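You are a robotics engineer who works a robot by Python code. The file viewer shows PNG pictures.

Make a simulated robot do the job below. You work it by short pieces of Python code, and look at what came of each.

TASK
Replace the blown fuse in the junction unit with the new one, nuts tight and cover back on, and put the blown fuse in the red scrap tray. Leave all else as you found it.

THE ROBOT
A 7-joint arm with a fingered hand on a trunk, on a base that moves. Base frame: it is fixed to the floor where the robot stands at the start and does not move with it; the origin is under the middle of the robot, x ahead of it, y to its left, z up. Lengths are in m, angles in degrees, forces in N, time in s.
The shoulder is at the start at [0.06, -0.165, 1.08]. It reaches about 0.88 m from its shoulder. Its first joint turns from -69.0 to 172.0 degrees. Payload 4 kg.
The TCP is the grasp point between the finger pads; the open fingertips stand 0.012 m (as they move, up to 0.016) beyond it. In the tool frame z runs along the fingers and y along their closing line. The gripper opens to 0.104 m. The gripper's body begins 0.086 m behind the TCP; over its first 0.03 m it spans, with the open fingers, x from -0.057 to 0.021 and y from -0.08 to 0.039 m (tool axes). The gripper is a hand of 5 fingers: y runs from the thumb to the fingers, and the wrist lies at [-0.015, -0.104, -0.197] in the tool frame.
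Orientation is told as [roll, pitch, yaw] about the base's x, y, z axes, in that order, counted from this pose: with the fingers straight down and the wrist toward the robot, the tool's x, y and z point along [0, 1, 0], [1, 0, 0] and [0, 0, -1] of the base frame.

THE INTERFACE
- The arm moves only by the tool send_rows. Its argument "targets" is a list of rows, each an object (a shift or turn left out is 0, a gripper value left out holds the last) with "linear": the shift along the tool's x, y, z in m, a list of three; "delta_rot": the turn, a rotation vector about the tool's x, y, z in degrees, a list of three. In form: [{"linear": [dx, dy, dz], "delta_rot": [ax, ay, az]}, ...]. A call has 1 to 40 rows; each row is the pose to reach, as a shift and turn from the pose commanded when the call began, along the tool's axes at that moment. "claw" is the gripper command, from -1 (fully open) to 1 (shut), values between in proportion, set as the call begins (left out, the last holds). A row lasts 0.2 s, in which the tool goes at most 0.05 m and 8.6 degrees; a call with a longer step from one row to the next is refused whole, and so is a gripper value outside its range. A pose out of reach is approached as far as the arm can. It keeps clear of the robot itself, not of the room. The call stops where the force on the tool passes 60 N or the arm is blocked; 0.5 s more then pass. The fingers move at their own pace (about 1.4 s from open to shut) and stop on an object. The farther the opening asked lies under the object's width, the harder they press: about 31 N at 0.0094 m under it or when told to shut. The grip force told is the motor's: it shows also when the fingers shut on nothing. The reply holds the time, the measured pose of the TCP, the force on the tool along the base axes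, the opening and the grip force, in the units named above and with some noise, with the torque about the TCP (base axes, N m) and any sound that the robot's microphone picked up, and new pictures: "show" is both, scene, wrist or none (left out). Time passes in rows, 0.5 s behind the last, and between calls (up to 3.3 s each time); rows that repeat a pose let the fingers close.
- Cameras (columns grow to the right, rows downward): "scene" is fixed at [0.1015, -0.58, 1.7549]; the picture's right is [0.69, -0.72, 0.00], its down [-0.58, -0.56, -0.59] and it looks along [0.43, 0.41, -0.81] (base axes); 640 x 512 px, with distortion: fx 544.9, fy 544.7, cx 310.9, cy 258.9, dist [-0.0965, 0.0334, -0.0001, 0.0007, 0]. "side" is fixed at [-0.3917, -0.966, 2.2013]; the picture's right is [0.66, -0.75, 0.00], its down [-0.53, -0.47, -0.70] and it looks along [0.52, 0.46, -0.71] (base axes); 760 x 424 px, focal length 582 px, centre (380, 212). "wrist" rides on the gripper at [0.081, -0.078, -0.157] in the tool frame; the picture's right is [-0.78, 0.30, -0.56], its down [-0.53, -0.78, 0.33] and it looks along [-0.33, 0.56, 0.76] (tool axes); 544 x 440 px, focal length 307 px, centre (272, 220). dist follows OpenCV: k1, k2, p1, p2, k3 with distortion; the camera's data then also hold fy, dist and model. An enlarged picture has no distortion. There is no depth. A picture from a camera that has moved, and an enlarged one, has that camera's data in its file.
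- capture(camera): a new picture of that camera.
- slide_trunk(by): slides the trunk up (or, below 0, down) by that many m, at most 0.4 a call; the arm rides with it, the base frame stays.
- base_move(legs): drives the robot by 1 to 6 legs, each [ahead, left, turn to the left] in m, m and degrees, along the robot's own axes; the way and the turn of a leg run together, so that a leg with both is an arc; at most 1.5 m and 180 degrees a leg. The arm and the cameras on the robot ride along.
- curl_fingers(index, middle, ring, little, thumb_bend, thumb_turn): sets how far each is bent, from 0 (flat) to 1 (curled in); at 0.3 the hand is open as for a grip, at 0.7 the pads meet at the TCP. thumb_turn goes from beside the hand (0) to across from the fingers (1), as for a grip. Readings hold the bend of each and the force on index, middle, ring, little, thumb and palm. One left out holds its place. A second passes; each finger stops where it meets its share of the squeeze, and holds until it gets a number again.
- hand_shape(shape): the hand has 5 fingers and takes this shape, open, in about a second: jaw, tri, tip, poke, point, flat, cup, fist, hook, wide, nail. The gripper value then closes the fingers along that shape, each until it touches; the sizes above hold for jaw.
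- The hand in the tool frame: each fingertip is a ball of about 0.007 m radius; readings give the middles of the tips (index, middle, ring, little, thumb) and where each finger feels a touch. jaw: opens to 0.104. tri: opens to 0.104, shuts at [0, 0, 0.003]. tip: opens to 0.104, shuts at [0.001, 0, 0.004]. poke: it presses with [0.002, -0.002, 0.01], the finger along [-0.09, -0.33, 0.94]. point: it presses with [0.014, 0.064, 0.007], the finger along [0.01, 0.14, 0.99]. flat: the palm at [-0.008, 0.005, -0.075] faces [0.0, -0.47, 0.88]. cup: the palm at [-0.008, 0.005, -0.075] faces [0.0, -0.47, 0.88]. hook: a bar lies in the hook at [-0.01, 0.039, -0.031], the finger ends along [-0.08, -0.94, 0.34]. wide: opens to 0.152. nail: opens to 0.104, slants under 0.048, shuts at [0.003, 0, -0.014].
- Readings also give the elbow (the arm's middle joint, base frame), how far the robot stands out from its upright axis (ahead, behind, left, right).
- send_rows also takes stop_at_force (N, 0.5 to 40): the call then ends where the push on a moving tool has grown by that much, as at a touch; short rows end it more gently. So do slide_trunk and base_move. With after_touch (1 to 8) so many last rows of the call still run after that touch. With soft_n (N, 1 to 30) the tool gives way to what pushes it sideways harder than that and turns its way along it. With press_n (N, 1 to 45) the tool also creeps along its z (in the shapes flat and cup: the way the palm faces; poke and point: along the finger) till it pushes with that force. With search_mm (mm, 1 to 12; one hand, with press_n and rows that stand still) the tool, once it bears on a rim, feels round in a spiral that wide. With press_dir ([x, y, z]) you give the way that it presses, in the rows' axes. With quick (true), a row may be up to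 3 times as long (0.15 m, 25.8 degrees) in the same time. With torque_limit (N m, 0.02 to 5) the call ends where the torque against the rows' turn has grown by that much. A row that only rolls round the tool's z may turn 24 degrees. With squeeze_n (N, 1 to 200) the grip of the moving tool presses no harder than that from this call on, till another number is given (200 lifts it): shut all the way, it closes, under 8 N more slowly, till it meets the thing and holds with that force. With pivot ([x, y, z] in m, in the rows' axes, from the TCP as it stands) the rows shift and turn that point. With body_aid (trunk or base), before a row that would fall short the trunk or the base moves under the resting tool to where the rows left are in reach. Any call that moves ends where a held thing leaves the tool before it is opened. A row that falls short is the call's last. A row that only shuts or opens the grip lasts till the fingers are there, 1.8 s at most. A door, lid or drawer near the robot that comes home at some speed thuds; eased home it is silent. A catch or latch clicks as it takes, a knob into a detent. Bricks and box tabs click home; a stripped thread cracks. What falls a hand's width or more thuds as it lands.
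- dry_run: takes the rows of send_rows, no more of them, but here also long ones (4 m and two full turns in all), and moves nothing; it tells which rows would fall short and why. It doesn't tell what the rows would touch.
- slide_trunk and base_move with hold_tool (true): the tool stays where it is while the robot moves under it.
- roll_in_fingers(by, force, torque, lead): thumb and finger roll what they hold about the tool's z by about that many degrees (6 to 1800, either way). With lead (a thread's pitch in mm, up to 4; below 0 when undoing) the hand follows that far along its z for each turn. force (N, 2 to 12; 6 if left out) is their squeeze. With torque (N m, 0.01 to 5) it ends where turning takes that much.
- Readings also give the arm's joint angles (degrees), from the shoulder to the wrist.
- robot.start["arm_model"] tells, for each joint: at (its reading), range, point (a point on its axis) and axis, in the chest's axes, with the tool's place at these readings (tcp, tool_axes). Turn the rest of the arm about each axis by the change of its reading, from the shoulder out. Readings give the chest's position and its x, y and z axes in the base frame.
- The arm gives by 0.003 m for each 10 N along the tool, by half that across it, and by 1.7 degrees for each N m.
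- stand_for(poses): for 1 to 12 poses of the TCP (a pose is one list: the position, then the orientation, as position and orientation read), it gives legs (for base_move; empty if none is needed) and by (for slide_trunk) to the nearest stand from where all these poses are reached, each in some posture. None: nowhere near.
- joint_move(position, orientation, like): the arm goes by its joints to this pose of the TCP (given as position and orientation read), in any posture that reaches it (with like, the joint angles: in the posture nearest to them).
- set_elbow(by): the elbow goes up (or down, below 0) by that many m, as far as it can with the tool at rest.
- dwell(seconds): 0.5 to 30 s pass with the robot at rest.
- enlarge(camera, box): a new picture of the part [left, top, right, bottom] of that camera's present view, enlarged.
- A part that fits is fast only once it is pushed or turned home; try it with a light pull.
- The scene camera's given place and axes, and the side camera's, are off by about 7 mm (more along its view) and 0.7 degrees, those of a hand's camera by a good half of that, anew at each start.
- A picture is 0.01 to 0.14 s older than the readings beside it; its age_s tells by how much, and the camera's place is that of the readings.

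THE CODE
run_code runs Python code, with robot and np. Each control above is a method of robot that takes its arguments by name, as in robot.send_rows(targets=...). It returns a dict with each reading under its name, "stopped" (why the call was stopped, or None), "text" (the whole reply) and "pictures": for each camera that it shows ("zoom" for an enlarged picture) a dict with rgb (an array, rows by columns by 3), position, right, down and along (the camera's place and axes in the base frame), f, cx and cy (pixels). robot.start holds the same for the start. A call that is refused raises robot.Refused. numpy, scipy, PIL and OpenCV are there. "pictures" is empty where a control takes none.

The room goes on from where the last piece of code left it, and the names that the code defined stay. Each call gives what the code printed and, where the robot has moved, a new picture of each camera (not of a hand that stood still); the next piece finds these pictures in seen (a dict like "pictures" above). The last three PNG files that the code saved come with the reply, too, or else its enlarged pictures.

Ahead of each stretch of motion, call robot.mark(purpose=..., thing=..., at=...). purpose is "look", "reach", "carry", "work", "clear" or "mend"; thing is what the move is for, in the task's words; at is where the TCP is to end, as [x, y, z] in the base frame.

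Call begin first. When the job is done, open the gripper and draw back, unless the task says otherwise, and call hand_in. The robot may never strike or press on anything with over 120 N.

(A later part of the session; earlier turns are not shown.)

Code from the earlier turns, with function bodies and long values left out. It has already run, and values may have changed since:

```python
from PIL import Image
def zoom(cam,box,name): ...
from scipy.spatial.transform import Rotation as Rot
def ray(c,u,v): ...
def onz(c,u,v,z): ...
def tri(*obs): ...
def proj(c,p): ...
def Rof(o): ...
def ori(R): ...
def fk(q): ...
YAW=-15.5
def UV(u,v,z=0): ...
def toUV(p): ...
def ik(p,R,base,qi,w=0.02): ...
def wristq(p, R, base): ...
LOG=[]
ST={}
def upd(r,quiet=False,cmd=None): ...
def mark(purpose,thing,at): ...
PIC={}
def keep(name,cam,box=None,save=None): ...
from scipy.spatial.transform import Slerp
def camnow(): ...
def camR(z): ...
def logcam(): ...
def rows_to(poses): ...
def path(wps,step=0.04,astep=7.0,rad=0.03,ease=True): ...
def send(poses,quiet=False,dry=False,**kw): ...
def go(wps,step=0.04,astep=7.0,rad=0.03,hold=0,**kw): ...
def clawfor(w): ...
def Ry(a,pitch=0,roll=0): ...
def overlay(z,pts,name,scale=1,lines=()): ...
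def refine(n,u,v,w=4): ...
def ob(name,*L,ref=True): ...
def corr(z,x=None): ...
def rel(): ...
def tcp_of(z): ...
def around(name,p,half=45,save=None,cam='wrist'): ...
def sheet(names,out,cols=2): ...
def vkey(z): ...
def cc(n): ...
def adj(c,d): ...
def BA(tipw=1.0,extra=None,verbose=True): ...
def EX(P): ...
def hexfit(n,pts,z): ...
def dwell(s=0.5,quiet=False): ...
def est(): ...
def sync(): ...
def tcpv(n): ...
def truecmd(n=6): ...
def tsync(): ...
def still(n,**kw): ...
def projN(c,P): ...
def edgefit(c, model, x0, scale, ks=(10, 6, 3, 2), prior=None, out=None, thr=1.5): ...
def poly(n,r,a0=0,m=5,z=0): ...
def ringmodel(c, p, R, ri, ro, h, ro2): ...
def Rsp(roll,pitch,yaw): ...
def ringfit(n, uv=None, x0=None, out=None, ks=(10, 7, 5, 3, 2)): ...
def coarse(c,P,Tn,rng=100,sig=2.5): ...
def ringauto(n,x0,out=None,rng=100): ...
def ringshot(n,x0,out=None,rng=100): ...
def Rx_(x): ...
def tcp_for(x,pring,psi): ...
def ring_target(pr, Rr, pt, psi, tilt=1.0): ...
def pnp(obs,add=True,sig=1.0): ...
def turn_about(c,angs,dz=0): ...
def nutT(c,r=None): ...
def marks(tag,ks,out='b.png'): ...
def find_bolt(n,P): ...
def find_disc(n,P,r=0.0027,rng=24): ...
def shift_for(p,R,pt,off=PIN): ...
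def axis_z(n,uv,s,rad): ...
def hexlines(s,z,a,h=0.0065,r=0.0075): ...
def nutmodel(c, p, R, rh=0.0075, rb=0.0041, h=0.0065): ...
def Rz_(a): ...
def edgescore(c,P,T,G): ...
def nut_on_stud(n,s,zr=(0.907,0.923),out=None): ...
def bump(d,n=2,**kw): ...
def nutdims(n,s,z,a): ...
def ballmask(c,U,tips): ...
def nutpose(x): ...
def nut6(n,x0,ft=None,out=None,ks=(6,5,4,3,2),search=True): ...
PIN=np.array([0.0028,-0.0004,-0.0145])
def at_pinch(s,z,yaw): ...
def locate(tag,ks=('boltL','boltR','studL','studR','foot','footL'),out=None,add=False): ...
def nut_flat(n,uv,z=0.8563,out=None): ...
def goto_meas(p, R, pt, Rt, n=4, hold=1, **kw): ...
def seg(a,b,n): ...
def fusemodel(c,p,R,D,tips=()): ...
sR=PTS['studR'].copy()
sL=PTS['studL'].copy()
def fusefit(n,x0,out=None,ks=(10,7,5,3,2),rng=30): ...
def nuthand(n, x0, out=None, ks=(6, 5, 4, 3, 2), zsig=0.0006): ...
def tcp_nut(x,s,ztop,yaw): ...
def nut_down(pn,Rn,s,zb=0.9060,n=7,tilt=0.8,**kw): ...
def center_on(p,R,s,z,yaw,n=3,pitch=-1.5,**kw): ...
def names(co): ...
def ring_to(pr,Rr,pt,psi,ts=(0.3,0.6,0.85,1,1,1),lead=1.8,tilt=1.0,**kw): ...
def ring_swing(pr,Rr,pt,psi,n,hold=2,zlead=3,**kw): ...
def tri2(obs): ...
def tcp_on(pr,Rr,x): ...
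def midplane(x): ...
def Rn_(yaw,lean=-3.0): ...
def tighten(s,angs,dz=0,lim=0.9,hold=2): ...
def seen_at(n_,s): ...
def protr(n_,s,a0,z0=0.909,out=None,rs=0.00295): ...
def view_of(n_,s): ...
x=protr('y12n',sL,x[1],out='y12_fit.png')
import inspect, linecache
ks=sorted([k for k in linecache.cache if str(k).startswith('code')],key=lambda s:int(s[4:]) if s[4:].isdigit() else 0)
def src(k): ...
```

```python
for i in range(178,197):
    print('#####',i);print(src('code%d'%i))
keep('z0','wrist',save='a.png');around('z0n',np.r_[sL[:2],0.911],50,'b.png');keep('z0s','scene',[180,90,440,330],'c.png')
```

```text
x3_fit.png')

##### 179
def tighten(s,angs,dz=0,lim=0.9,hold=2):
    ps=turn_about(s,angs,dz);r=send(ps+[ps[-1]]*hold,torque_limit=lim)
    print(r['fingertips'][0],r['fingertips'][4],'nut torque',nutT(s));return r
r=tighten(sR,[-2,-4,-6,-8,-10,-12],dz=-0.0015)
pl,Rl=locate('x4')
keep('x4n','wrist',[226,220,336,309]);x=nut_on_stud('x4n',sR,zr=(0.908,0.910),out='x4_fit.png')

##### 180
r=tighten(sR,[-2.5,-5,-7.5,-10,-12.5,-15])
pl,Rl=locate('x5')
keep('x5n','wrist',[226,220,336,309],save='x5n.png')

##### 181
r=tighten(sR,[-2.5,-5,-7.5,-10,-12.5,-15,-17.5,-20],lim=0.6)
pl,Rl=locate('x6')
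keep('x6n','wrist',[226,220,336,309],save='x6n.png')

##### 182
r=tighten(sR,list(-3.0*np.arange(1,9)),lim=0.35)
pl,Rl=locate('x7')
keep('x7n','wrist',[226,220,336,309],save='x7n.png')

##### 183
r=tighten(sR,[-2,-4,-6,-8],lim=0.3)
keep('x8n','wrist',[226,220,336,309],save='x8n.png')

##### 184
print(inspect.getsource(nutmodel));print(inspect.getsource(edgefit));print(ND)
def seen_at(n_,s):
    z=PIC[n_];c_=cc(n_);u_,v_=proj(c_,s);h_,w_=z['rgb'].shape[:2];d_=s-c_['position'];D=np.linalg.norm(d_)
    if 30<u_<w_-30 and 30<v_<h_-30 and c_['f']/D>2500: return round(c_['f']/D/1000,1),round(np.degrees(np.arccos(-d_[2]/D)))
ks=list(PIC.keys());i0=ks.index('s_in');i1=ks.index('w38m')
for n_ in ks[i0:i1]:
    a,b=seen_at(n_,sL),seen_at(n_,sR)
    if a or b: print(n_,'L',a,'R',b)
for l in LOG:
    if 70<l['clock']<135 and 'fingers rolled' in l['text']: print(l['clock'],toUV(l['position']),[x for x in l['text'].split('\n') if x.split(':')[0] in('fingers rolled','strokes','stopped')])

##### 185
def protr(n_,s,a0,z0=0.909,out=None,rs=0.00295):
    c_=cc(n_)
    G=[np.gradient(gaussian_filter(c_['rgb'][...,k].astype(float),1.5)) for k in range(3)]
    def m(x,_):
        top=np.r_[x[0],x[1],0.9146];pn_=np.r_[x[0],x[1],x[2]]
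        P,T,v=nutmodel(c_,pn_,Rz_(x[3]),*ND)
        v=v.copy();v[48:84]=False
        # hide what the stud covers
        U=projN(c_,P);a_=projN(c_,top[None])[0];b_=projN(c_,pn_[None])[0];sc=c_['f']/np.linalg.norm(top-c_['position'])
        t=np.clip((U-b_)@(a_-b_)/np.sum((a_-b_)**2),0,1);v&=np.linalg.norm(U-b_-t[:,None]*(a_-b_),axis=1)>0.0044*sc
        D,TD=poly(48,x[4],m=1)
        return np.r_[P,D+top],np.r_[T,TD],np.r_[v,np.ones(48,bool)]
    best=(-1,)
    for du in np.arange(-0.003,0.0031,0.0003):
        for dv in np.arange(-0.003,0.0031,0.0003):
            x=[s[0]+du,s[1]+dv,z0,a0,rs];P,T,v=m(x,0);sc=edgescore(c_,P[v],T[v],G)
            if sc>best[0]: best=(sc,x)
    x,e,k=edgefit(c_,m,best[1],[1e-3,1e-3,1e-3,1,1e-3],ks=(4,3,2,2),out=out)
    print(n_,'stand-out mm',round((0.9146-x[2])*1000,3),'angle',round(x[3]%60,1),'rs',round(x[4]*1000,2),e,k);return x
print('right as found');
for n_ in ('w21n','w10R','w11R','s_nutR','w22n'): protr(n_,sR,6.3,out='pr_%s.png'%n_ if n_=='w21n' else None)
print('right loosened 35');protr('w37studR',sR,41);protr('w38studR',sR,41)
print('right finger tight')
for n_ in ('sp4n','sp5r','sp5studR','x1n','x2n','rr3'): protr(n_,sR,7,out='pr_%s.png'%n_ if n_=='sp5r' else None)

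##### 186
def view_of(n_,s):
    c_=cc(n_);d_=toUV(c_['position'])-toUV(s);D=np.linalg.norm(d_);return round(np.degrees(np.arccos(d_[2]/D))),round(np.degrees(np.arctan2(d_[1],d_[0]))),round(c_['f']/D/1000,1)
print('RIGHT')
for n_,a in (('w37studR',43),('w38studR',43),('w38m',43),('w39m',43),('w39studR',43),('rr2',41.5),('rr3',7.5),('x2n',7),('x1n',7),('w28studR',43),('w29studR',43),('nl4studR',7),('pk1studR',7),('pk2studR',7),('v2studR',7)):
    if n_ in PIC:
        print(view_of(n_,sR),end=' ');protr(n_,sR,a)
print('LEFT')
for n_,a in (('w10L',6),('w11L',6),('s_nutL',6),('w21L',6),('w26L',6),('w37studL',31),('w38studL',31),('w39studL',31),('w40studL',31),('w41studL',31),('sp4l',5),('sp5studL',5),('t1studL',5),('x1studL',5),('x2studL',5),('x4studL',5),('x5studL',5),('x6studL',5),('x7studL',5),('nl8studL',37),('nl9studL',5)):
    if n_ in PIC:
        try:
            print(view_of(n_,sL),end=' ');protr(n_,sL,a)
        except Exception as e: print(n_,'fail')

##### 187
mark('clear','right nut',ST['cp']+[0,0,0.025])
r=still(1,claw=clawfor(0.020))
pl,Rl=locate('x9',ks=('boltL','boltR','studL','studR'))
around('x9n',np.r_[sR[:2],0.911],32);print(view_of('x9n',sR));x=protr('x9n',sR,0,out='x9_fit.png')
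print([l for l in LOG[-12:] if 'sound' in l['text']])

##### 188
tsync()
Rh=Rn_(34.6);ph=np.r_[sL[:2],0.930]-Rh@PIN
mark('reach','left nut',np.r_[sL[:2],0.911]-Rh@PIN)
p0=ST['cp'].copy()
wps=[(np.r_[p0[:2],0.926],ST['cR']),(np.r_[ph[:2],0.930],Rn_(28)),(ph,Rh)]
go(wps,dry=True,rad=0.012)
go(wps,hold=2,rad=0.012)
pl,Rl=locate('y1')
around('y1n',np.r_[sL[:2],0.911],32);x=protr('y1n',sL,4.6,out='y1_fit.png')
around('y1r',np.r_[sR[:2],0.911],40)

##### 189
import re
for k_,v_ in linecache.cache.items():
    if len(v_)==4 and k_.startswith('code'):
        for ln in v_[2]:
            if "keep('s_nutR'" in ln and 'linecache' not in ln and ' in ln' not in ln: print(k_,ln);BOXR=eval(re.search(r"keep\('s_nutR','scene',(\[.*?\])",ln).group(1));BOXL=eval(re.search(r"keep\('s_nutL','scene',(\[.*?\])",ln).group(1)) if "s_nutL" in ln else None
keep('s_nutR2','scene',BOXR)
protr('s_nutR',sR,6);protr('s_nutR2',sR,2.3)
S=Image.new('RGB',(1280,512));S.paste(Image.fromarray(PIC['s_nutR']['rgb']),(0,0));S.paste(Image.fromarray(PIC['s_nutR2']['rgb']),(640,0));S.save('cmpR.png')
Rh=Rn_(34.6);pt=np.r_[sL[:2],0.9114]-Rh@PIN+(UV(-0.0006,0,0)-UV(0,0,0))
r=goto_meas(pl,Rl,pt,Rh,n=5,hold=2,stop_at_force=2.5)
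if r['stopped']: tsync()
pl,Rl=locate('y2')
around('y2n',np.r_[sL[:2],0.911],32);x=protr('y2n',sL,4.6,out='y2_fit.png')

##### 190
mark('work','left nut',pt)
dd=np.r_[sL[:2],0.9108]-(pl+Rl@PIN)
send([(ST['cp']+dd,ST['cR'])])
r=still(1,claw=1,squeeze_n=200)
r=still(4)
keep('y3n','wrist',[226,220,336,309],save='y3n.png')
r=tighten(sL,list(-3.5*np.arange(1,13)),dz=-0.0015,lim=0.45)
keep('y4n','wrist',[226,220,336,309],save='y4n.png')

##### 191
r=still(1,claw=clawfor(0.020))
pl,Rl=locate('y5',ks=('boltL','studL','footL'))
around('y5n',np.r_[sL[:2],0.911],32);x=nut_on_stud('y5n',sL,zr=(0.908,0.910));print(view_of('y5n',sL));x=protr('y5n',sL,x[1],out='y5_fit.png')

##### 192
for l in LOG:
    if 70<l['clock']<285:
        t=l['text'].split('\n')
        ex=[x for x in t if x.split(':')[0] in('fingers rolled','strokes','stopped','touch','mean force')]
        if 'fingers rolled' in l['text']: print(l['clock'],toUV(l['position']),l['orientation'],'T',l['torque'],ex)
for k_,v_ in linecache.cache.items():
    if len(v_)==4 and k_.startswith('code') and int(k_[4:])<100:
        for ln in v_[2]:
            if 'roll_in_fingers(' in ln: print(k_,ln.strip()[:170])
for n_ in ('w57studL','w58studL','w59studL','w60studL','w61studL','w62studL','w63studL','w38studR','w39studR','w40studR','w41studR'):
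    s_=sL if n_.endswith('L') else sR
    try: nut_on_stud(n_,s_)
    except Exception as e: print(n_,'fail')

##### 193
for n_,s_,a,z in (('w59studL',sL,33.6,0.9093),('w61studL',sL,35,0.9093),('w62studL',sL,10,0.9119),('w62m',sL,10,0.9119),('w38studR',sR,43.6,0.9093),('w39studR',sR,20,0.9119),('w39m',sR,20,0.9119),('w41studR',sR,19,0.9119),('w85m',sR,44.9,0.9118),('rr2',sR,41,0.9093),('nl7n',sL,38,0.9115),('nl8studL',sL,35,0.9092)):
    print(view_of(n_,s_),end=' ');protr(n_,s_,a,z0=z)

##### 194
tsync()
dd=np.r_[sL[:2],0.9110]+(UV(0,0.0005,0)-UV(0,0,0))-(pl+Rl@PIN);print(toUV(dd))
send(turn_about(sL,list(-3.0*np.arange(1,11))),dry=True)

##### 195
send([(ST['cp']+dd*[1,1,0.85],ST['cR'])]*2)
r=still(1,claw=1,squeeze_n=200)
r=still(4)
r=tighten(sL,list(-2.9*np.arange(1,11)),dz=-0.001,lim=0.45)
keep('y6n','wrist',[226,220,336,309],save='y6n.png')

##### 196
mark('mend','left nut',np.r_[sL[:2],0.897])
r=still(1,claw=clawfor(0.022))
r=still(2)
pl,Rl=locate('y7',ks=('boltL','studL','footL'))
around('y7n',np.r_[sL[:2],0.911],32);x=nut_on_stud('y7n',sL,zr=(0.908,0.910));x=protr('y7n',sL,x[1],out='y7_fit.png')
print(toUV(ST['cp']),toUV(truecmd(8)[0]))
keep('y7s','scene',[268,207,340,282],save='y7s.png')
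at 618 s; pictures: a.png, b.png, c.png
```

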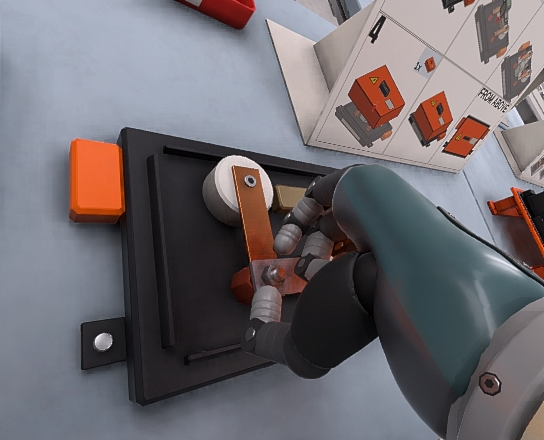

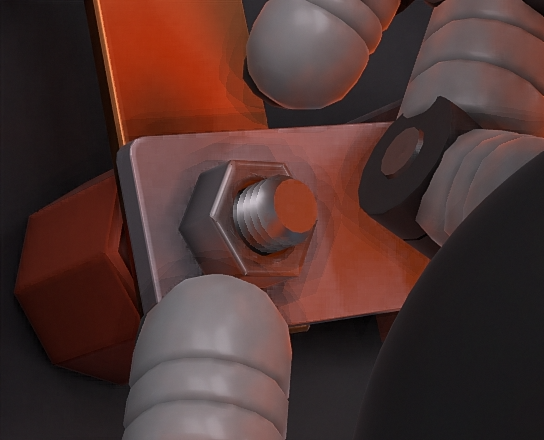

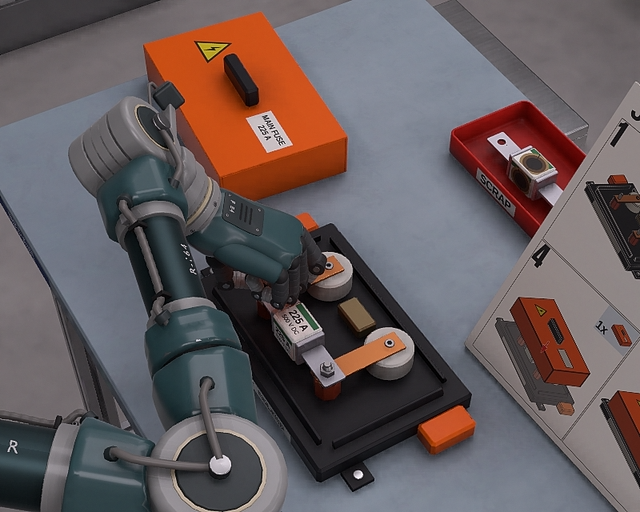

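```python
keep('brd1','scene',[360,130,640,354],'a.png');keep('brd2','wrist',[310,0,520,170],'b.png');keep('brd3','scene',[400,220,640,412],'c.png')
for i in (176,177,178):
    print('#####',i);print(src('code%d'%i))
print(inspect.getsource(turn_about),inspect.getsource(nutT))
```

```text
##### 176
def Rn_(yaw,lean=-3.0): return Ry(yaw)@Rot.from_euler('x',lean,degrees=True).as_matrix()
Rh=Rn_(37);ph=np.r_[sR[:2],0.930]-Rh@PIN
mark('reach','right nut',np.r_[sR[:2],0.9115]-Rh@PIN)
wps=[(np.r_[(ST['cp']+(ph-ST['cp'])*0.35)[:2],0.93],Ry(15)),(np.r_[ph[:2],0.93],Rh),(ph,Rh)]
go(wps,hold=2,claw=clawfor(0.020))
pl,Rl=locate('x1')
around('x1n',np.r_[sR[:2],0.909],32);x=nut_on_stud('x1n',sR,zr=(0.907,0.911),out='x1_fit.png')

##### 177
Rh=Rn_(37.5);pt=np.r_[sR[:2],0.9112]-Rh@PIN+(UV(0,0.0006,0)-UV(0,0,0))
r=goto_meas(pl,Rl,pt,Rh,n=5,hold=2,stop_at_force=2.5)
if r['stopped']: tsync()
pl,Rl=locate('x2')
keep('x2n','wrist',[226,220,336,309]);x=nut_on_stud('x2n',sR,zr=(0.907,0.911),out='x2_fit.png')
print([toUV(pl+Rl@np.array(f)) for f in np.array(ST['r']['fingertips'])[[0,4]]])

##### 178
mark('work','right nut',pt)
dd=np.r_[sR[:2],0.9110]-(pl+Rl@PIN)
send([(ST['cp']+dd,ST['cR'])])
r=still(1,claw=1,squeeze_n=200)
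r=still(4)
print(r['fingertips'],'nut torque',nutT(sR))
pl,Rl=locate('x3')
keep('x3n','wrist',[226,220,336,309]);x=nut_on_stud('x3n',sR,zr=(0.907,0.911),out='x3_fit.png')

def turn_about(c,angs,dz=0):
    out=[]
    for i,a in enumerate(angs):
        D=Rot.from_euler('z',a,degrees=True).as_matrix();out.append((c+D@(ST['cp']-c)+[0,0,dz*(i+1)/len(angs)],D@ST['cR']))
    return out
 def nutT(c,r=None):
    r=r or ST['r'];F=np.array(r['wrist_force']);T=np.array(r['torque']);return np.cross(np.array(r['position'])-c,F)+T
at 618 s; pictures: a.png, b.png, c.png
```

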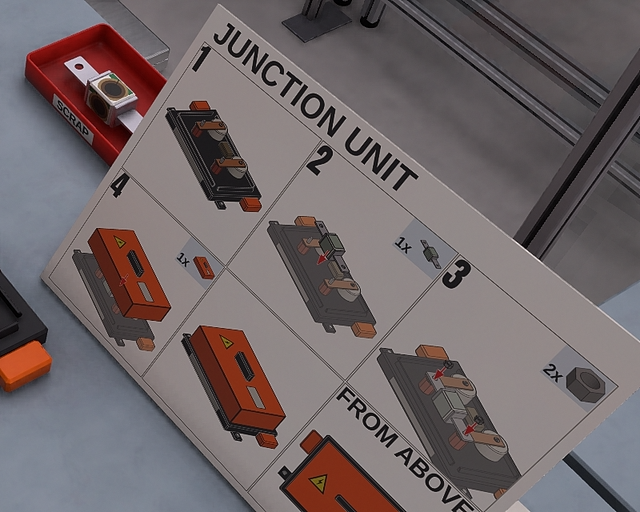

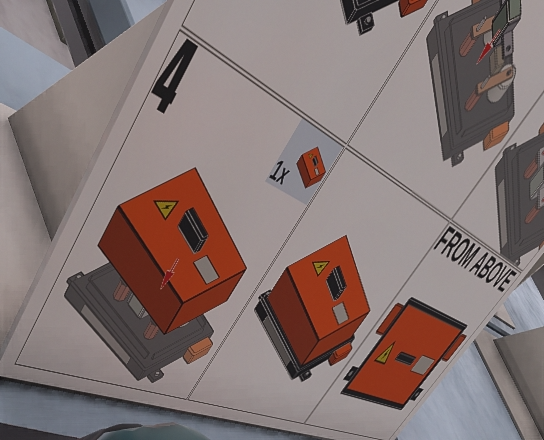

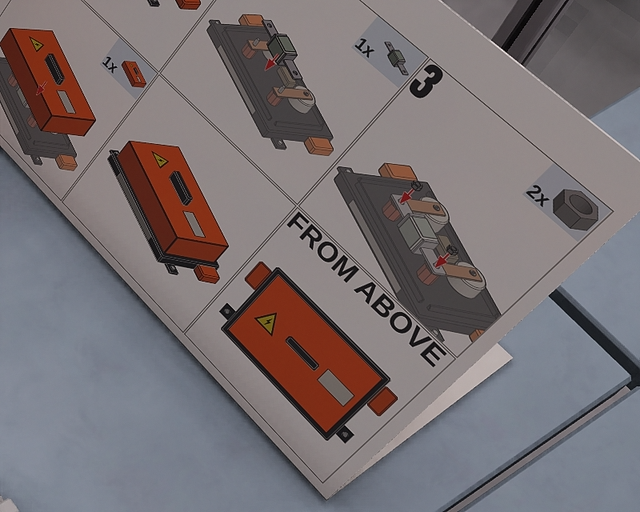

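```python
for l in LOG:
    if 60<l['clock']<135 or l['clock']>555:
        if l['finger_force']>10:
            p=np.array(l['position']);s_=sL if np.linalg.norm((p-sL)[:2])<np.linalg.norm((p-sR)[:2]) else sR
            print(round(l['clock'],1),toUV(p),np.round(l['orientation'][2]-YAW,1),'w',l['gripper_width'],'F',l['wrist_force'],'TzL',round(nutT(sL,l)[2],3),'TzR',round(nutT(sR,l)[2],3),str(l['stopped'])[:40])
```

```text
60.1 [0.4993 0.0873 0.9105] -66.2 w 0.0046 F [1.4, -0.5, -0.8] TzL 0.038 TzR -0.128 stopped in row 11: the force on the tool
62.5 [0.5111 0.0642 0.9105] -46.1 w 0.0046 F [0.9, -0.1, -0.9] TzL -0.03 TzR -0.13 None
63.9 [0.5125 0.0634 0.9415] -45.9 w 0.0046 F [-0.1, 0.3, -1.0] TzL -0.023 TzR -0.004 None
67.6 [ 0.5364 -0.2868  0.8876] 8.5 w 0.0046 F [0.1, 0.5, -0.7] TzL -0.033 TzR -0.028 None
69.7 [ 0.5362 -0.288   0.8719] 6.7 w 0.0046 F [-0.6, -0.9, 0.3] TzL -0.097 TzR -0.059 stopped in row 6: the force on the tool 
557.6 [ 0.5436 -0.0754  0.8869] -18.9 w 0.0066 F [0.9, -2.5, -0.8] TzL 0.271 TzR 0.1 None
559.1 [ 0.5403 -0.076   0.9299] -23.4 w 0.0048 F [-0.4, -0.3, -0.5] TzL -0.074 TzR -0.039 None
561.1 [ 0.5386 -0.2901  0.8819] -3.2 w 0.0048 F [0.5, 0.1, -1.6] TzL 0.163 TzR 0.113 None
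562.4 [ 0.5353 -0.2906  0.8745] -2.0 w 0.0048 F [-0.6, -1.8, -1.0] TzL 0.02 TzR 0.031 None
573.1 [ 0.5746 -0.0057  0.8996] 37.5 w 0.0072 F [1.9, 0.0, 2.7] TzL 0.249 TzR 0.044 None
574.9 [ 0.5749 -0.0045  0.899 ] 26.1 w 0.0064 F [-1.5, 3.4, 6.5] TzL -0.184 TzR 0.078 None
576.6 [ 0.5748 -0.005   0.8992] 11.0 w 0.0062 F [-0.9, 1.3, 6.5] TzL 0.017 TzR 0.152 None
578.7 [ 0.5741 -0.0046  0.8986] -9.2 w 0.0062 F [2.1, 0.2, 6.5] TzL 0.443 TzR 0.223 None
580.9 [ 0.5722 -0.0062  0.8996] -32.8 w 0.0062 F [-1.6, 0.4, 8.0] TzL 0.082 TzR 0.267 None
582.1 [ 0.572  -0.0061  0.8997] -40.7 w 0.0062 F [2.1, -0.8, 7.8] TzL 0.584 TzR 0.334 None
592.2 [0.573  0.108  0.8989] 34.8 w 0.0065 F [0.4, 3.2, 2.8] TzL 0.035 TzR 0.087 None
595.1 [0.5739 0.1079 0.899 ] -6.7 w 0.0055 F [6.9, 3.1, 4.6] TzL 0.229 TzR -0.421 None
600.0 [0.5701 0.1029 0.8946] -7.2 w 0.0123 F [-2.7, -0.1, 3.1] TzL 0.069 TzR 0.357 stopped in row 1: the held thing left th
601.0 [0.5702 0.1029 0.8946] -7.0 w 0.012 F [-2.9, 0.4, 3.3] TzL 0.097 TzR 0.421 None
603.5 [0.5652 0.1015 0.8953] -36.3 w 0.0109 F [-10.6, -4.4, 4.6] TzL 0.071 TzR 1.081 None
611.0 [0.5738 0.1055 0.8964] 1.3 w 0.0067 F [0.9, -0.1, 2.3] TzL 0.022 TzR -0.078 None
612.0 [0.5738 0.1056 0.8965] 1.3 w 0.0067 F [1.2, 1.3, 2.1] TzL 0.035 TzR -0.056 None
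614.9 [0.5736 0.1071 0.8977] -34.1 w 0.006 F [5.8, 5.7, 5.1] TzL 0.297 TzR -0.159 None
at 618 s; pictures: none, as the robot has not moved
```

```python
for l in LOG:
    if 25<l['clock']<64:
        p=np.array(l['position'])
        print(round(l['clock'],1),toUV(p),np.round(l['orientation'][2]-YAW,1),'w',l['gripper_width'],'F',l['wrist_force'],'T',l['torque'],'TzL',round(nutT(sL,l)[2],3),'TzR',round(nutT(sR,l)[2],3),str(l['stopped'])[:70])
for l in LOG:
    if 'fingers rolled' in l['text']: print(l['clock'],toUV(l['position']),[x for x in l['text'].split('\n') if x.split(':')[0] in('fingers rolled','strokes','stopped')])
```

```text
26.4 [ 0.5393 -0.2902  0.9099] 0.2 w 0.0331 F [0.2, 0.3, 0.7] T [-0.04, -0.01, 0.0] TzL 0.034 TzR 0.021 None
26.9 [ 0.5387 -0.2897  0.9101] 0.1 w 0.0331 F [-0.1, 0.5, -0.2] T [0.0, -0.02, -0.03] TzL -0.136 TzR -0.111 None
28.2 [ 0.535  -0.2859  0.8781] 0.0 w 0.0331 F [-0.7, 0.6, -0.8] T [-0.02, 0.02, 0.0] TzL -0.343 TzR -0.25 None
30.1 [ 0.535  -0.2868  0.8764] 0.0 w 0.0034 F [0.1, 0.0, 6.6] T [0.16, -0.02, 0.0] TzL 0.037 TzR 0.026 None
32.6 [ 0.5364 -0.2873  0.8778] 0.1 w 0.0301 F [0.6, -0.5, 0.0] T [-0.03, 0.01, 0.04] TzL 0.332 TzR 0.253 None
33.6 [ 0.5341 -0.2877  0.8681] 1.0 w 0.0301 F [0.4, -0.3, 0.1] T [0.03, 0.04, -0.01] TzL 0.181 TzR 0.129 None
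34.3 [ 0.5368 -0.2885  0.8708] 1.0 w 0.0301 F [1.0, 0.3, 0.0] T [0.02, -0.03, 0.03] TzL 0.361 TzR 0.262 None
36.1 [ 0.5366 -0.2885  0.8708] 1.0 w 0.0092 F [-0.1, 0.3, 0.1] T [-0.02, 0.02, 0.07] TzL -0.009 TzR 0.011 None
37.9 [ 0.536  -0.2876  0.9315] 1.0 w 0.0062 F [0.3, 0.3, -1.0] T [-0.01, 0.0, -0.02] TzL 0.049 TzR 0.026 None
40.1 [ 0.5386 -0.0714  0.9304] -17.1 w 0.0062 F [0.5, -0.4, -0.4] T [-0.02, 0.02, -0.01] TzL 0.104 TzR 0.038 None
41.5 [ 0.5417 -0.0714  0.9188] -16.5 w 0.0064 F [-0.2, 0.1, -1.3] T [0.04, 0.01, 0.0] TzL -0.041 TzR -0.016 None
43.3 [ 0.5408 -0.0719  0.907 ] -16.5 w 0.0064 F [0.6, -0.8, -0.4] T [0.03, -0.01, -0.01] TzL 0.151 TzR 0.063 None
45.1 [ 0.5486 -0.0763  0.9078] -10.2 w 0.0064 F [-0.5, -1.2, 0.1] T [0.02, -0.02, -0.05] TzL -0.05 TzR -0.032 None
47.1 [ 0.5595 -0.0786  0.9071] -2.4 w 0.0052 F [0.2, -3.6, -1.3] T [-0.01, -0.03, -0.11] TzL 0.146 TzR 0.018 None
49.6 [ 0.5924 -0.0761  0.9082] 22.5 w 0.0048 F [0.6, -2.9, 0.0] T [0.0, 0.0, -0.08] TzL 0.114 TzR -0.037 None
51.0 [ 0.5919 -0.0774  0.9351] 22.5 w 0.0049 F [0.7, -0.3, -0.3] T [0.02, -0.03, -0.01] TzL 0.128 TzR 0.043 None
54.7 [0.4939 0.1004 0.931 ] -77.2 w 0.0052 F [1.0, -0.3, -0.9] T [0.02, -0.02, 0.01] TzL 0.019 TzR -0.097 None
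55.8 [0.4995 0.0989 0.9211] -76.6 w 0.0052 F [-0.6, -0.6, -0.7] T [0.01, 0.03, 0.0] TzL 0.05 TzR 0.096 None
57.4 [0.4968 0.099  0.911 ] -76.1 w 0.0046 F [-2.1, 0.5, 0.5] T [0.04, 0.01, -0.02] TzL -0.033 TzR 0.208 None
60.1 [0.4993 0.0873 0.9105] -66.2 w 0.0046 F [1.4, -0.5, -0.8] T [0.01, 0.0, 0.0] TzL 0.038 TzR -0.128 stopped in row 11: the force on the tool changed by as much as was ask
62.5 [0.5111 0.0642 0.9105] -46.1 w 0.0046 F [0.9, -0.1, -0.9] T [0.0, -0.02, -0.06] TzL -0.03 TzR -0.13 None
63.9 [0.5125 0.0634 0.9415] -45.9 w 0.0046 F [-0.1, 0.3, -1.0] T [-0.01, -0.04, 0.0] TzL -0.023 TzR -0.004 None
106.1 [ 0.5723 -0.0065  0.8975] ['fingers rolled: -449.0', 'strokes: 12']
124.2 [ 0.5718 -0.0002  0.904 ] ['fingers rolled: -59.0', 'strokes: 1', 'stopped: the grip shut on nothing']
153.0 [ 0.5727 -0.0052  0.8957] ['fingers rolled: -481.0', 'strokes: 12']
180.2 [ 0.572  -0.0073  0.8987] ['fingers rolled: -463.0', 'strokes: 12']
205.3 [0.5742 0.1043 0.894 ] ['fingers rolled: 0.0', 'strokes: 0', 'stopped: the grip shut on nothing']
215.5 [0.5745 0.1035 0.8958] ['fingers rolled: 0.0', 'strokes: 0', 'stopped: thumb and finger are shut, and hold nothing between them']
242.7 [0.5732 0.1048 0.897 ] ['fingers rolled: -444.0', 'strokes: 12']
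269.0 [0.5733 0.1049 0.897 ] ['fingers rolled: -474.0', 'strokes: 12']
357.6 [ 0.5729 -0.0076  0.8962] ['fingers rolled: 510.0', 'strokes: 12']
383.9 [ 0.5729 -0.0076  0.8962] ['fingers rolled: 513.0', 'strokes: 12']
391.2 [ 0.5728 -0.0075  0.8962] ['fingers rolled: 73.0', 'strokes: 2', 'stopped: it turns too hard, or the strokes slip, at about 0.10 N m']
433.7 [0.5723 0.1058 0.8969] ['fingers rolled: 517.0', 'strokes: 12']
460.0 [0.5723 0.1057 0.8968] ['fingers rolled: 543.0', 'strokes: 12']
467.6 [0.5721 0.1057 0.8969] ['fingers rolled: 82.0', 'strokes: 2', 'stopped: it turns too hard, or the strokes slip, at about 0.10 N m']
at 618 s; pictures: none, as the robot has not moved
```

```python
tsync()
pl,Rl=locate('z1',ks=('boltL','studL','footL'))
Rh=Rn_(3.0);pt=np.r_[sL[:2],0.9138]-Rh@PIN
mark('reach','left nut',np.r_[sL[:2],0.911]-Rh@PIN)
pa,Ra=ST['cp'].copy(),ST['cR'].copy()
print('cmd',toUV(pa),ori(Ra),'target',toUV(pt))
# last time the offset between command and place was about (-0.5,+0.5,+1) mm here: aim at the target itself
tp=pt.copy();tR=Rh
s_=Slerp([0,1],Rot.from_matrix([Ra,tR]))
ps=[(pa+[0,0,0.005],Ra)]+[(np.r_[(pa+(tp-pa)*min(1,t*1.5))[:2],tp[2]],s_(t).as_matrix()) for t in (0.15,0.35,0.55,0.75,0.9,1,1,1)]
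send(ps,dry=True)
print([ (l['clock'],toUV(l['position']),l['orientation']) for l in LOG[-8:]])
```

```text
found ['boltL', 'studL']
pnp [-0.3544  0.5779 -0.1609] [0.04   0.0356 0.0242] res [-0.7  0.   0.5  0.1]
tcp [0.5729 0.1081 0.8987] [  0.0563  -2.654  -48.7477] pinch [0.5736 0.111  0.9131]
cmd [0.5725 0.105  0.8948] [ -0.1628  -3.3014 -50.3086] target [0.5728 0.1048 0.8993]
9 rows every row is in reach
fingertips at the last pose, as now bent (base frame): [[0.598, -0.053, 0.913], [0.572, -0.059, 0.947], [0.565, -0.074, 0.954], [0.561, -0.085, 0.961], [0.561, -0.046, 0.914]]
[(606.8, array([0.5656, 0.1014, 0.8949]), [0.4, -2.8, -51.9]), (608.8, array([0.5727, 0.1084, 0.9006]), [-0.4, -2.9, -14.3]), (609.5, array([0.5723, 0.1061, 0.8971]), [-0.3, -2.7, -14.3]), (611.0, array([0.5738, 0.1055, 0.8964]), [-0.3, -2.8, -14.2]), (612.0, array([0.5738, 0.1056, 0.8965]), [-0.3, -2.7, -14.2]), (614.9, array([0.5736, 0.1071, 0.8977]), [0.2, -3.0, -49.6]), (617.7, array([0.574 , 0.1085, 0.8982]), [0.1, -2.8, -48.7]), (618.2, array([0.574 , 0.1085, 0.8982]), [0.1, -2.8, -48.7])]
at 618 s; pictures: scene, wrist, side, 2079_zoom.png, 2081_zoom.png, 2083_zoom.png
```

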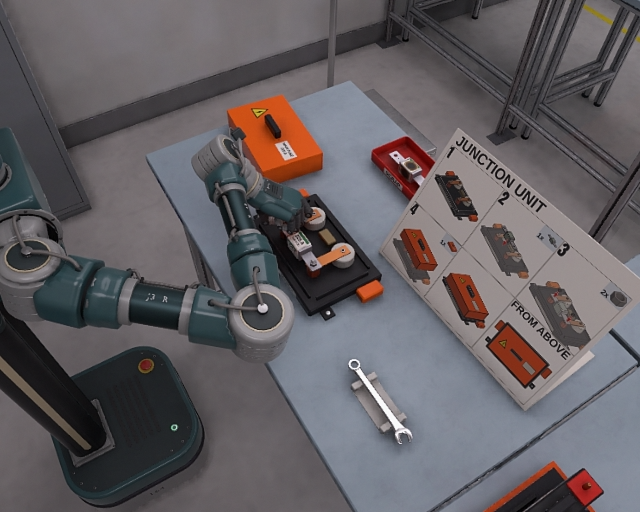

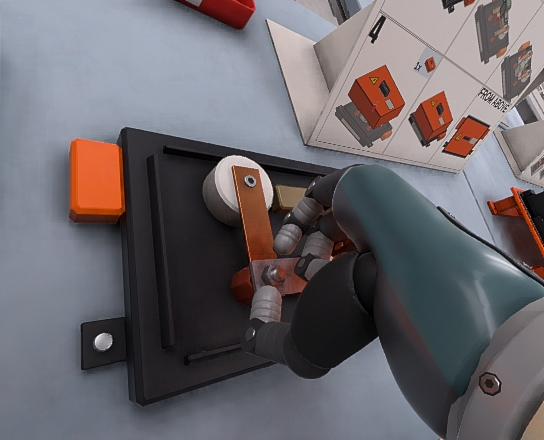

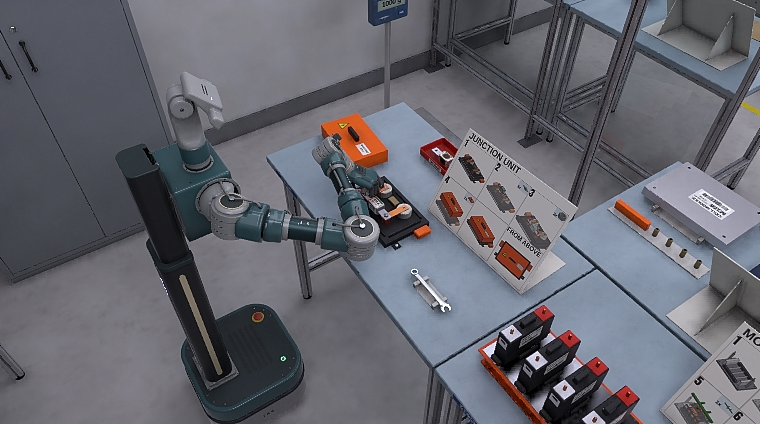

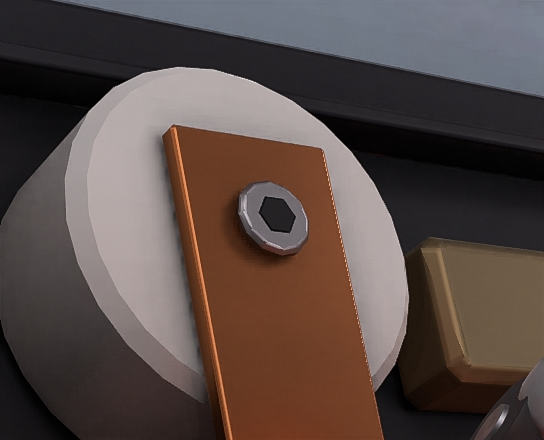

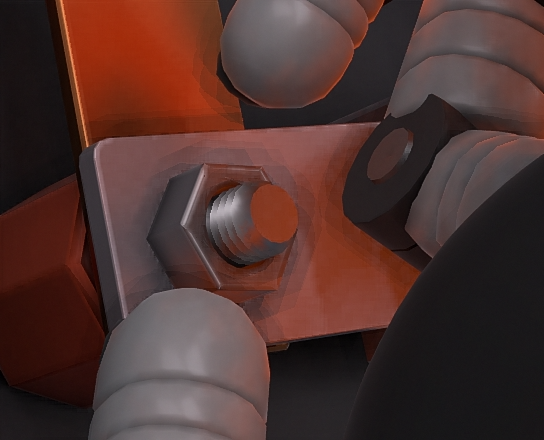

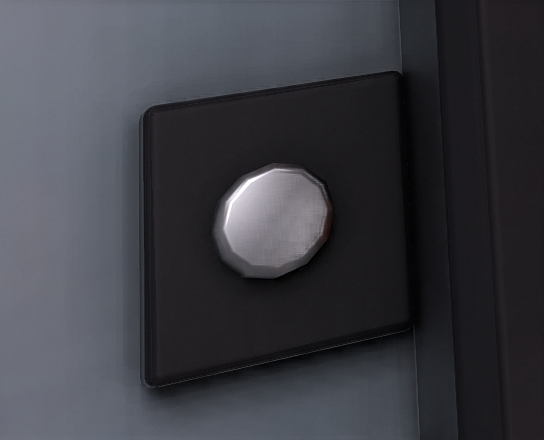

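```python
print([j['range'] for j in robot.start['arm_model']['joints']] if 'joints' in robot.start['arm_model'] else robot.start['arm_model'])
for l in LOG:
    if l['clock']>570:
        t=l['text'].split('\n');print(l['clock'],toUV(l['position']),round(l['orientation'][2]-YAW,1),[x for x in t if x.split(':')[0] in('joint angles','elbow')])
print(ST['r']['text'])
```

```text
{'at': [123.84, -6.48, -83.35, 123.74, 91.27, -97.6, 130.12], 'range': [[-66.0, 170.0], [-23.0, 147.0], [-147.0, 147.0], [2.0, 144.0], [-164.0, 164.0], [-115.0, 115.0], [-172.0, 172.0]], 'point': [[0.058, -0.0946, 0.0], [0.058, -0.1646, 0.0001], [0.1421, -0.1531, 0.0567], [0.3352, -0.1065, 0.1893], [0.2868, -0.016, 0.1702], [0.1586, 0.1489, 0.1092], [0.1918, 0.1489, 0.0653]], 'axis': [[0.0, -1.0, 0.0003], [0.5584, -0.0003, -0.8296], [0.8243, 0.113, 0.5547], [-0.5438, -0.1148, 0.8314], [-0.589, 0.7579, -0.2806], [0.6098, 0.6446, 0.4612], [0.6036, -0.0005, -0.7973]], 'slides': [False, False, False, False, False, False, False], 'tcp': [0.2635, 0.1638, -0.0879], 'tool_axes': [[0.0001, 1.0, -0.0006], [1.0, -0.0001, 0.0022], [0.0022, -0.0006, -1.0]]}
570.5 [ 0.5758 -0.0051  0.8977] 37.5 ['joint angles: [71.7, 74.5, -70.5, 113.5, 85.4, -53.7, 1.1]', 'elbow: [0.1493, -0.3167, 1.0723]']
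571.8 [ 0.5747 -0.0061  0.8993] 37.5 ['joint angles: [71.7, 74.6, -70.4, 113.6, 85.4, -53.8, 1.2]', 'elbow: [0.1496, -0.3162, 1.0741]']
573.1 [ 0.5746 -0.0057  0.8996] 37.5 ['joint angles: [71.8, 74.6, -70.4, 113.7, 85.4, -53.8, 1.3]', 'elbow: [0.1496, -0.3162, 1.0741]']
574.9 [ 0.5749 -0.0045  0.899 ] 26.1 ['joint angles: [71.5, 74.6, -70.5, 117.7, 73.7, -55.5, 19.9]', 'elbow: [0.1471, -0.3149, 1.073]']
576.6 [ 0.5748 -0.005   0.8992] 11.0 ['joint angles: [70.9, 73.3, -70.1, 122.0, 60.5, -62.6, 42.5]', 'elbow: [0.1572, -0.3161, 1.0692]']
578.7 [ 0.5741 -0.0046  0.8986] -9.2 ['joint angles: [71.5, 68.6, -71.1, 125.4, 48.8, -77.9, 67.0]', 'elbow: [0.1811, -0.3147, 1.063]']
580.9 [ 0.5722 -0.0062  0.8996] -32.8 ['joint angles: [71.7, 59.8, -70.8, 123.9, 43.7, -99.2, 89.1]', 'elbow: [0.2301, -0.2985, 1.0505]']
582.1 [ 0.572  -0.0061  0.8997] -40.7 ['joint angles: [71.6, 56.9, -70.5, 122.8, 43.2, -105.6, 96.0]', 'elbow: [0.2452, -0.2935, 1.0463]']
584.0 [ 0.5723 -0.0061  0.8998] -40.7 ['joint angles: [71.6, 56.8, -70.5, 122.8, 43.2, -105.7, 96.0]', 'elbow: [0.2428, -0.2913, 1.0468]']
587.2 [0.5738 0.1056 0.9159] 34.7 ['joint angles: [70.3, 59.6, -66.1, 120.0, 68.2, -63.8, 25.8]', 'elbow: [0.2301, -0.2981, 1.0504]']
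588.9 [0.5743 0.1066 0.8967] 34.5 ['joint angles: [67.9, 59.4, -67.1, 119.8, 65.5, -61.9, 26.2]', 'elbow: [0.2308, -0.2988, 1.0444]']
589.6 [0.5733 0.1066 0.8976] 34.6 ['joint angles: [68.1, 59.5, -67.0, 119.8, 65.7, -61.9, 26.1]', 'elbow: [0.2332, -0.2977, 1.0439]']
590.9 [0.5738 0.1066 0.8979] 34.6 ['joint angles: [68.1, 59.4, -66.9, 119.7, 65.8, -62.0, 26.1]', 'elbow: [0.2332, -0.2977, 1.0439]']
592.2 [0.573  0.108  0.8989] 34.8 ['joint angles: [68.1, 59.4, -66.9, 119.9, 65.8, -62.0, 26.2]', 'elbow: [0.2274, -0.2962, 1.0424]']
595.1 [0.5739 0.1079 0.899 ] -6.7 ['joint angles: [68.2, 49.2, -68.5, 125.7, 41.6, -92.5, 74.6]', 'elbow: [0.2833, -0.2733, 1.0282]']
597.9 [0.574  0.1084 0.8991] -6.0 ['joint angles: [68.2, 49.1, -68.3, 125.3, 42.1, -92.1, 73.9]', 'elbow: [0.2833, -0.2733, 1.0282]']
598.6 [0.5725 0.1034 0.8933] -7.3 ['joint angles: [67.4, 49.8, -68.4, 125.8, 41.3, -92.2, 75.0]', 'elbow: [0.281, -0.2758, 1.026]']
600.0 [0.5701 0.1029 0.8946] -7.2 ['joint angles: [67.4, 49.8, -68.4, 125.7, 41.6, -92.1, 74.8]', 'elbow: [0.281, -0.2758, 1.026]']
601.0 [0.5702 0.1029 0.8946] -7.0 ['joint angles: [67.4, 49.8, -68.3, 125.7, 41.7, -92.1, 74.7]', 'elbow: [0.281, -0.2758, 1.026]']
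603.5 [0.5652 0.1015 0.8953] -36.3 ['joint angles: [71.8, 39.7, -73.3, 121.2, 40.7, -114.5, 102.5]', 'elbow: [0.3304, -0.2439, 1.0307]']
606.1 [0.5654 0.1014 0.8948] -36.4 ['joint angles: [71.6, 40.1, -73.2, 121.8, 40.5, -114.4, 102.6]', 'elbow: [0.3276, -0.2454, 1.0289]']
606.8 [0.5656 0.1014 0.8949] -36.4 ['joint angles: [71.6, 40.1, -73.2, 121.8, 40.5, -114.4, 102.6]', 'elbow: [0.3276, -0.2454, 1.0289]']
608.8 [0.5727 0.1084 0.9006] 1.2 ['joint angles: [74.0, 52.4, -74.2, 125.4, 46.2, -84.2, 69.3]', 'elbow: [0.2727, -0.2818, 1.0515]']
609.5 [0.5723 0.1061 0.8971] 1.2 ['joint angles: [73.4, 52.8, -74.4, 125.5, 45.6, -83.7, 69.4]', 'elbow: [0.2698, -0.2864, 1.0525]']
611.0 [0.5738 0.1055 0.8964] 1.3 ['joint angles: [73.5, 52.8, -74.3, 125.4, 45.8, -83.6, 69.2]', 'elbow: [0.2698, -0.2864, 1.0525]']
612.0 [0.5738 0.1056 0.8965] 1.3 ['joint angles: [73.5, 52.8, -74.3, 125.4, 45.9, -83.6, 69.2]', 'elbow: [0.2711, -0.2845, 1.05]']
614.9 [0.5736 0.1071 0.8977] -34.1 ['joint angles: [77.3, 40.5, -78.3, 120.8, 43.9, -110.6, 103.1]', 'elbow: [0.3359, -0.2483, 1.0478]']
617.7 [0.574  0.1085 0.8982] -33.2 ['joint angles: [77.3, 40.4, -78.1, 120.8, 44.3, -110.3, 102.4]', 'elbow: [0.3347, -0.2491, 1.0488]']
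618.2 [0.574  0.1085 0.8982] -33.2 ['joint angles: [77.3, 40.4, -78.1, 120.8, 44.3, -110.3, 102.4]', 'elbow: [0.3347, -0.2491, 1.0488]']
clock: 618.2
position: [0.5821, -0.0488, 0.8982]
orientation: [0.1, -2.8, -48.7]
wrist_force: [-1.6, -0.7, 0.8]
mean force: [-0.25, 0.16, 0.07]
torque: [0.02, 0.04, -0.01]
gripper_width: 0.0222
finger_force: 0.1
shape: nail
bend: [0.71, 0.93, 0.95, 0.96, 0.5, 1.0]
finger forces: [0.0, 0.1, 0.0, 0.0, 0.0, 0.0]
fingertips: [[0.0025, 0.0188, -0.0135], [-0.0091, -0.0039, -0.0485], [-0.0254, -0.0067, -0.0543], [-0.0359, -0.0077, -0.0628], [0.0024, -0.0194, -0.0152]]
joint angles: [77.3, 40.4, -78.1, 120.8, 44.3, -110.3, 102.4]
elbow: [0.3347, -0.2491, 1.0488]
joints allow a turn about the tool's z of: [70.0, -260.0]
trunk travel left (down, up): [-0.6, 0.31]
robot x, y, heading: [0.1218, 0.1979, -15.1]
stands out: [0.567, 0.24, 0.24, 0.442]
chest position: [0.1202, 0.1937, 1.1047]
chest axes: [[0.9649, -0.2627, -0.0026], [0.2627, 0.9649, 0.0023], [0.0019, -0.0029, 1.0]]
at 618 s; pictures: none, as the robot has not moved
```

```python
Rh=Rn_(-3.0);pt=np.r_[sL[:2],0.9128]-Rh@PIN
mark('reach','left nut',np.r_[sL[:2],0.911]-Rh@PIN)
pa,Ra=ST['cp'].copy(),ST['cR'].copy()
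tp=pt.copy();tR=Rh
s_=Slerp([0,1],Rot.from_matrix([Ra,tR]))
ps=[(pa+[0,0,0.0045],s_(0.06).as_matrix())]+[(np.r_[(pa+(tp-pa)*min(1,t*1.5))[:2],tp[2]+0.001*(1-t)],s_(t).as_matrix()) for t in (0.25,0.48,0.7,0.88,1,1)]
send(ps)
pl,Rl=locate('z2',ks=('boltL','studL','footL'))
print(toUV(ST['cp']),toUV(truecmd(8)[0]),toUV(sL))
keep('z2n','wrist',[226,220,336,309],save='z2n.png')
```

```text
t 620.0 p [ 0.5792 -0.0516  0.8974] uv [0.5719 0.1051 0.8974] o [0.0, -2.5, -18.7] F [0.0, -0.1, 0.1] T [0.01, 0.01, 0.01] w 0.0222 ff 0.0 stop None
    finger forces: [0.0, 0.0, 0.1, 0.0, 0.1, 0.0] | joint angles: [79.0, 52.5, -80.1, 125.8, 46.8, -84.9, 76.0] | joints allow a turn about the tool's z of: [100.0, -230.0]
found ['boltL', 'studL']
pnp [-1.2507 -0.1105  0.1103] [-0.0031  0.0256  0.0035] res [-0.3 -0.3  0.3  0.4]
tcp [0.5707 0.1047 0.8989] [  0.1293  -2.4594 -18.6559] pinch [0.5698 0.1075 0.9134]
[0.5726 0.1047 0.8983] [0.5724 0.1047 0.8983] [0.5715 0.1075 0.9146]
at 620 s; pictures: scene, wrist, side, z2n.png
```

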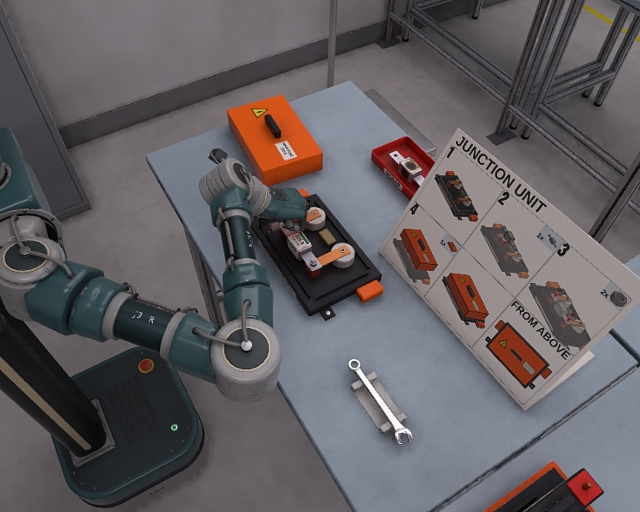

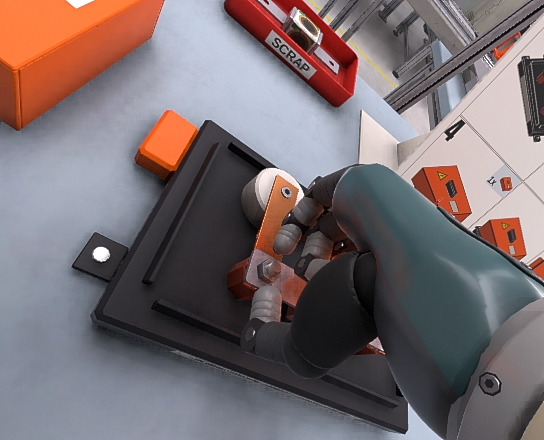

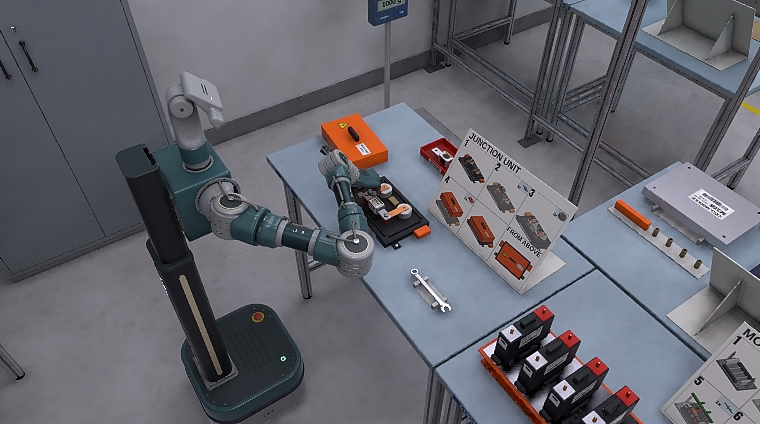

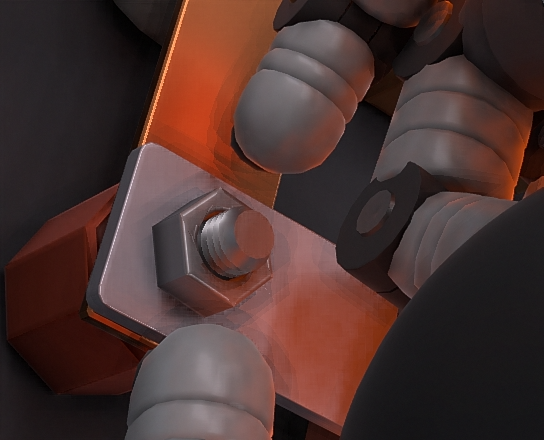

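```python
S=Image.new('RGB',(1632,880))
for i,n in enumerate(('x2n','x3n','x8n','y9n','y10n','y11n')):
    S.paste(Image.fromarray(PIC[n]['rgb']),(544*(i%3),440*(i//3)))
S.save('a.png')
for n,s in (('x2n',sR),('x3n',sR),('y9n',sL),('y10n',sL),('z2n',sL)):
    p_,R_=tcpv(n);print(n,np.round(R_.T@(np.r_[s[:2],0.911]-(p_+R_@PIN))*1000,2))
print(PIN)
```

```text
x2n [ 0.38 -1.08 -0.54]
x3n [-0.45 -0.68  1.72]
y9n [-1.    0.45 -0.17]
y10n [-1.43 -0.38  0.84]
z2n [0.07 1.63 2.47]
[ 0.0028 -0.0004 -0.0145]
at 620 s; pictures: a.png
```

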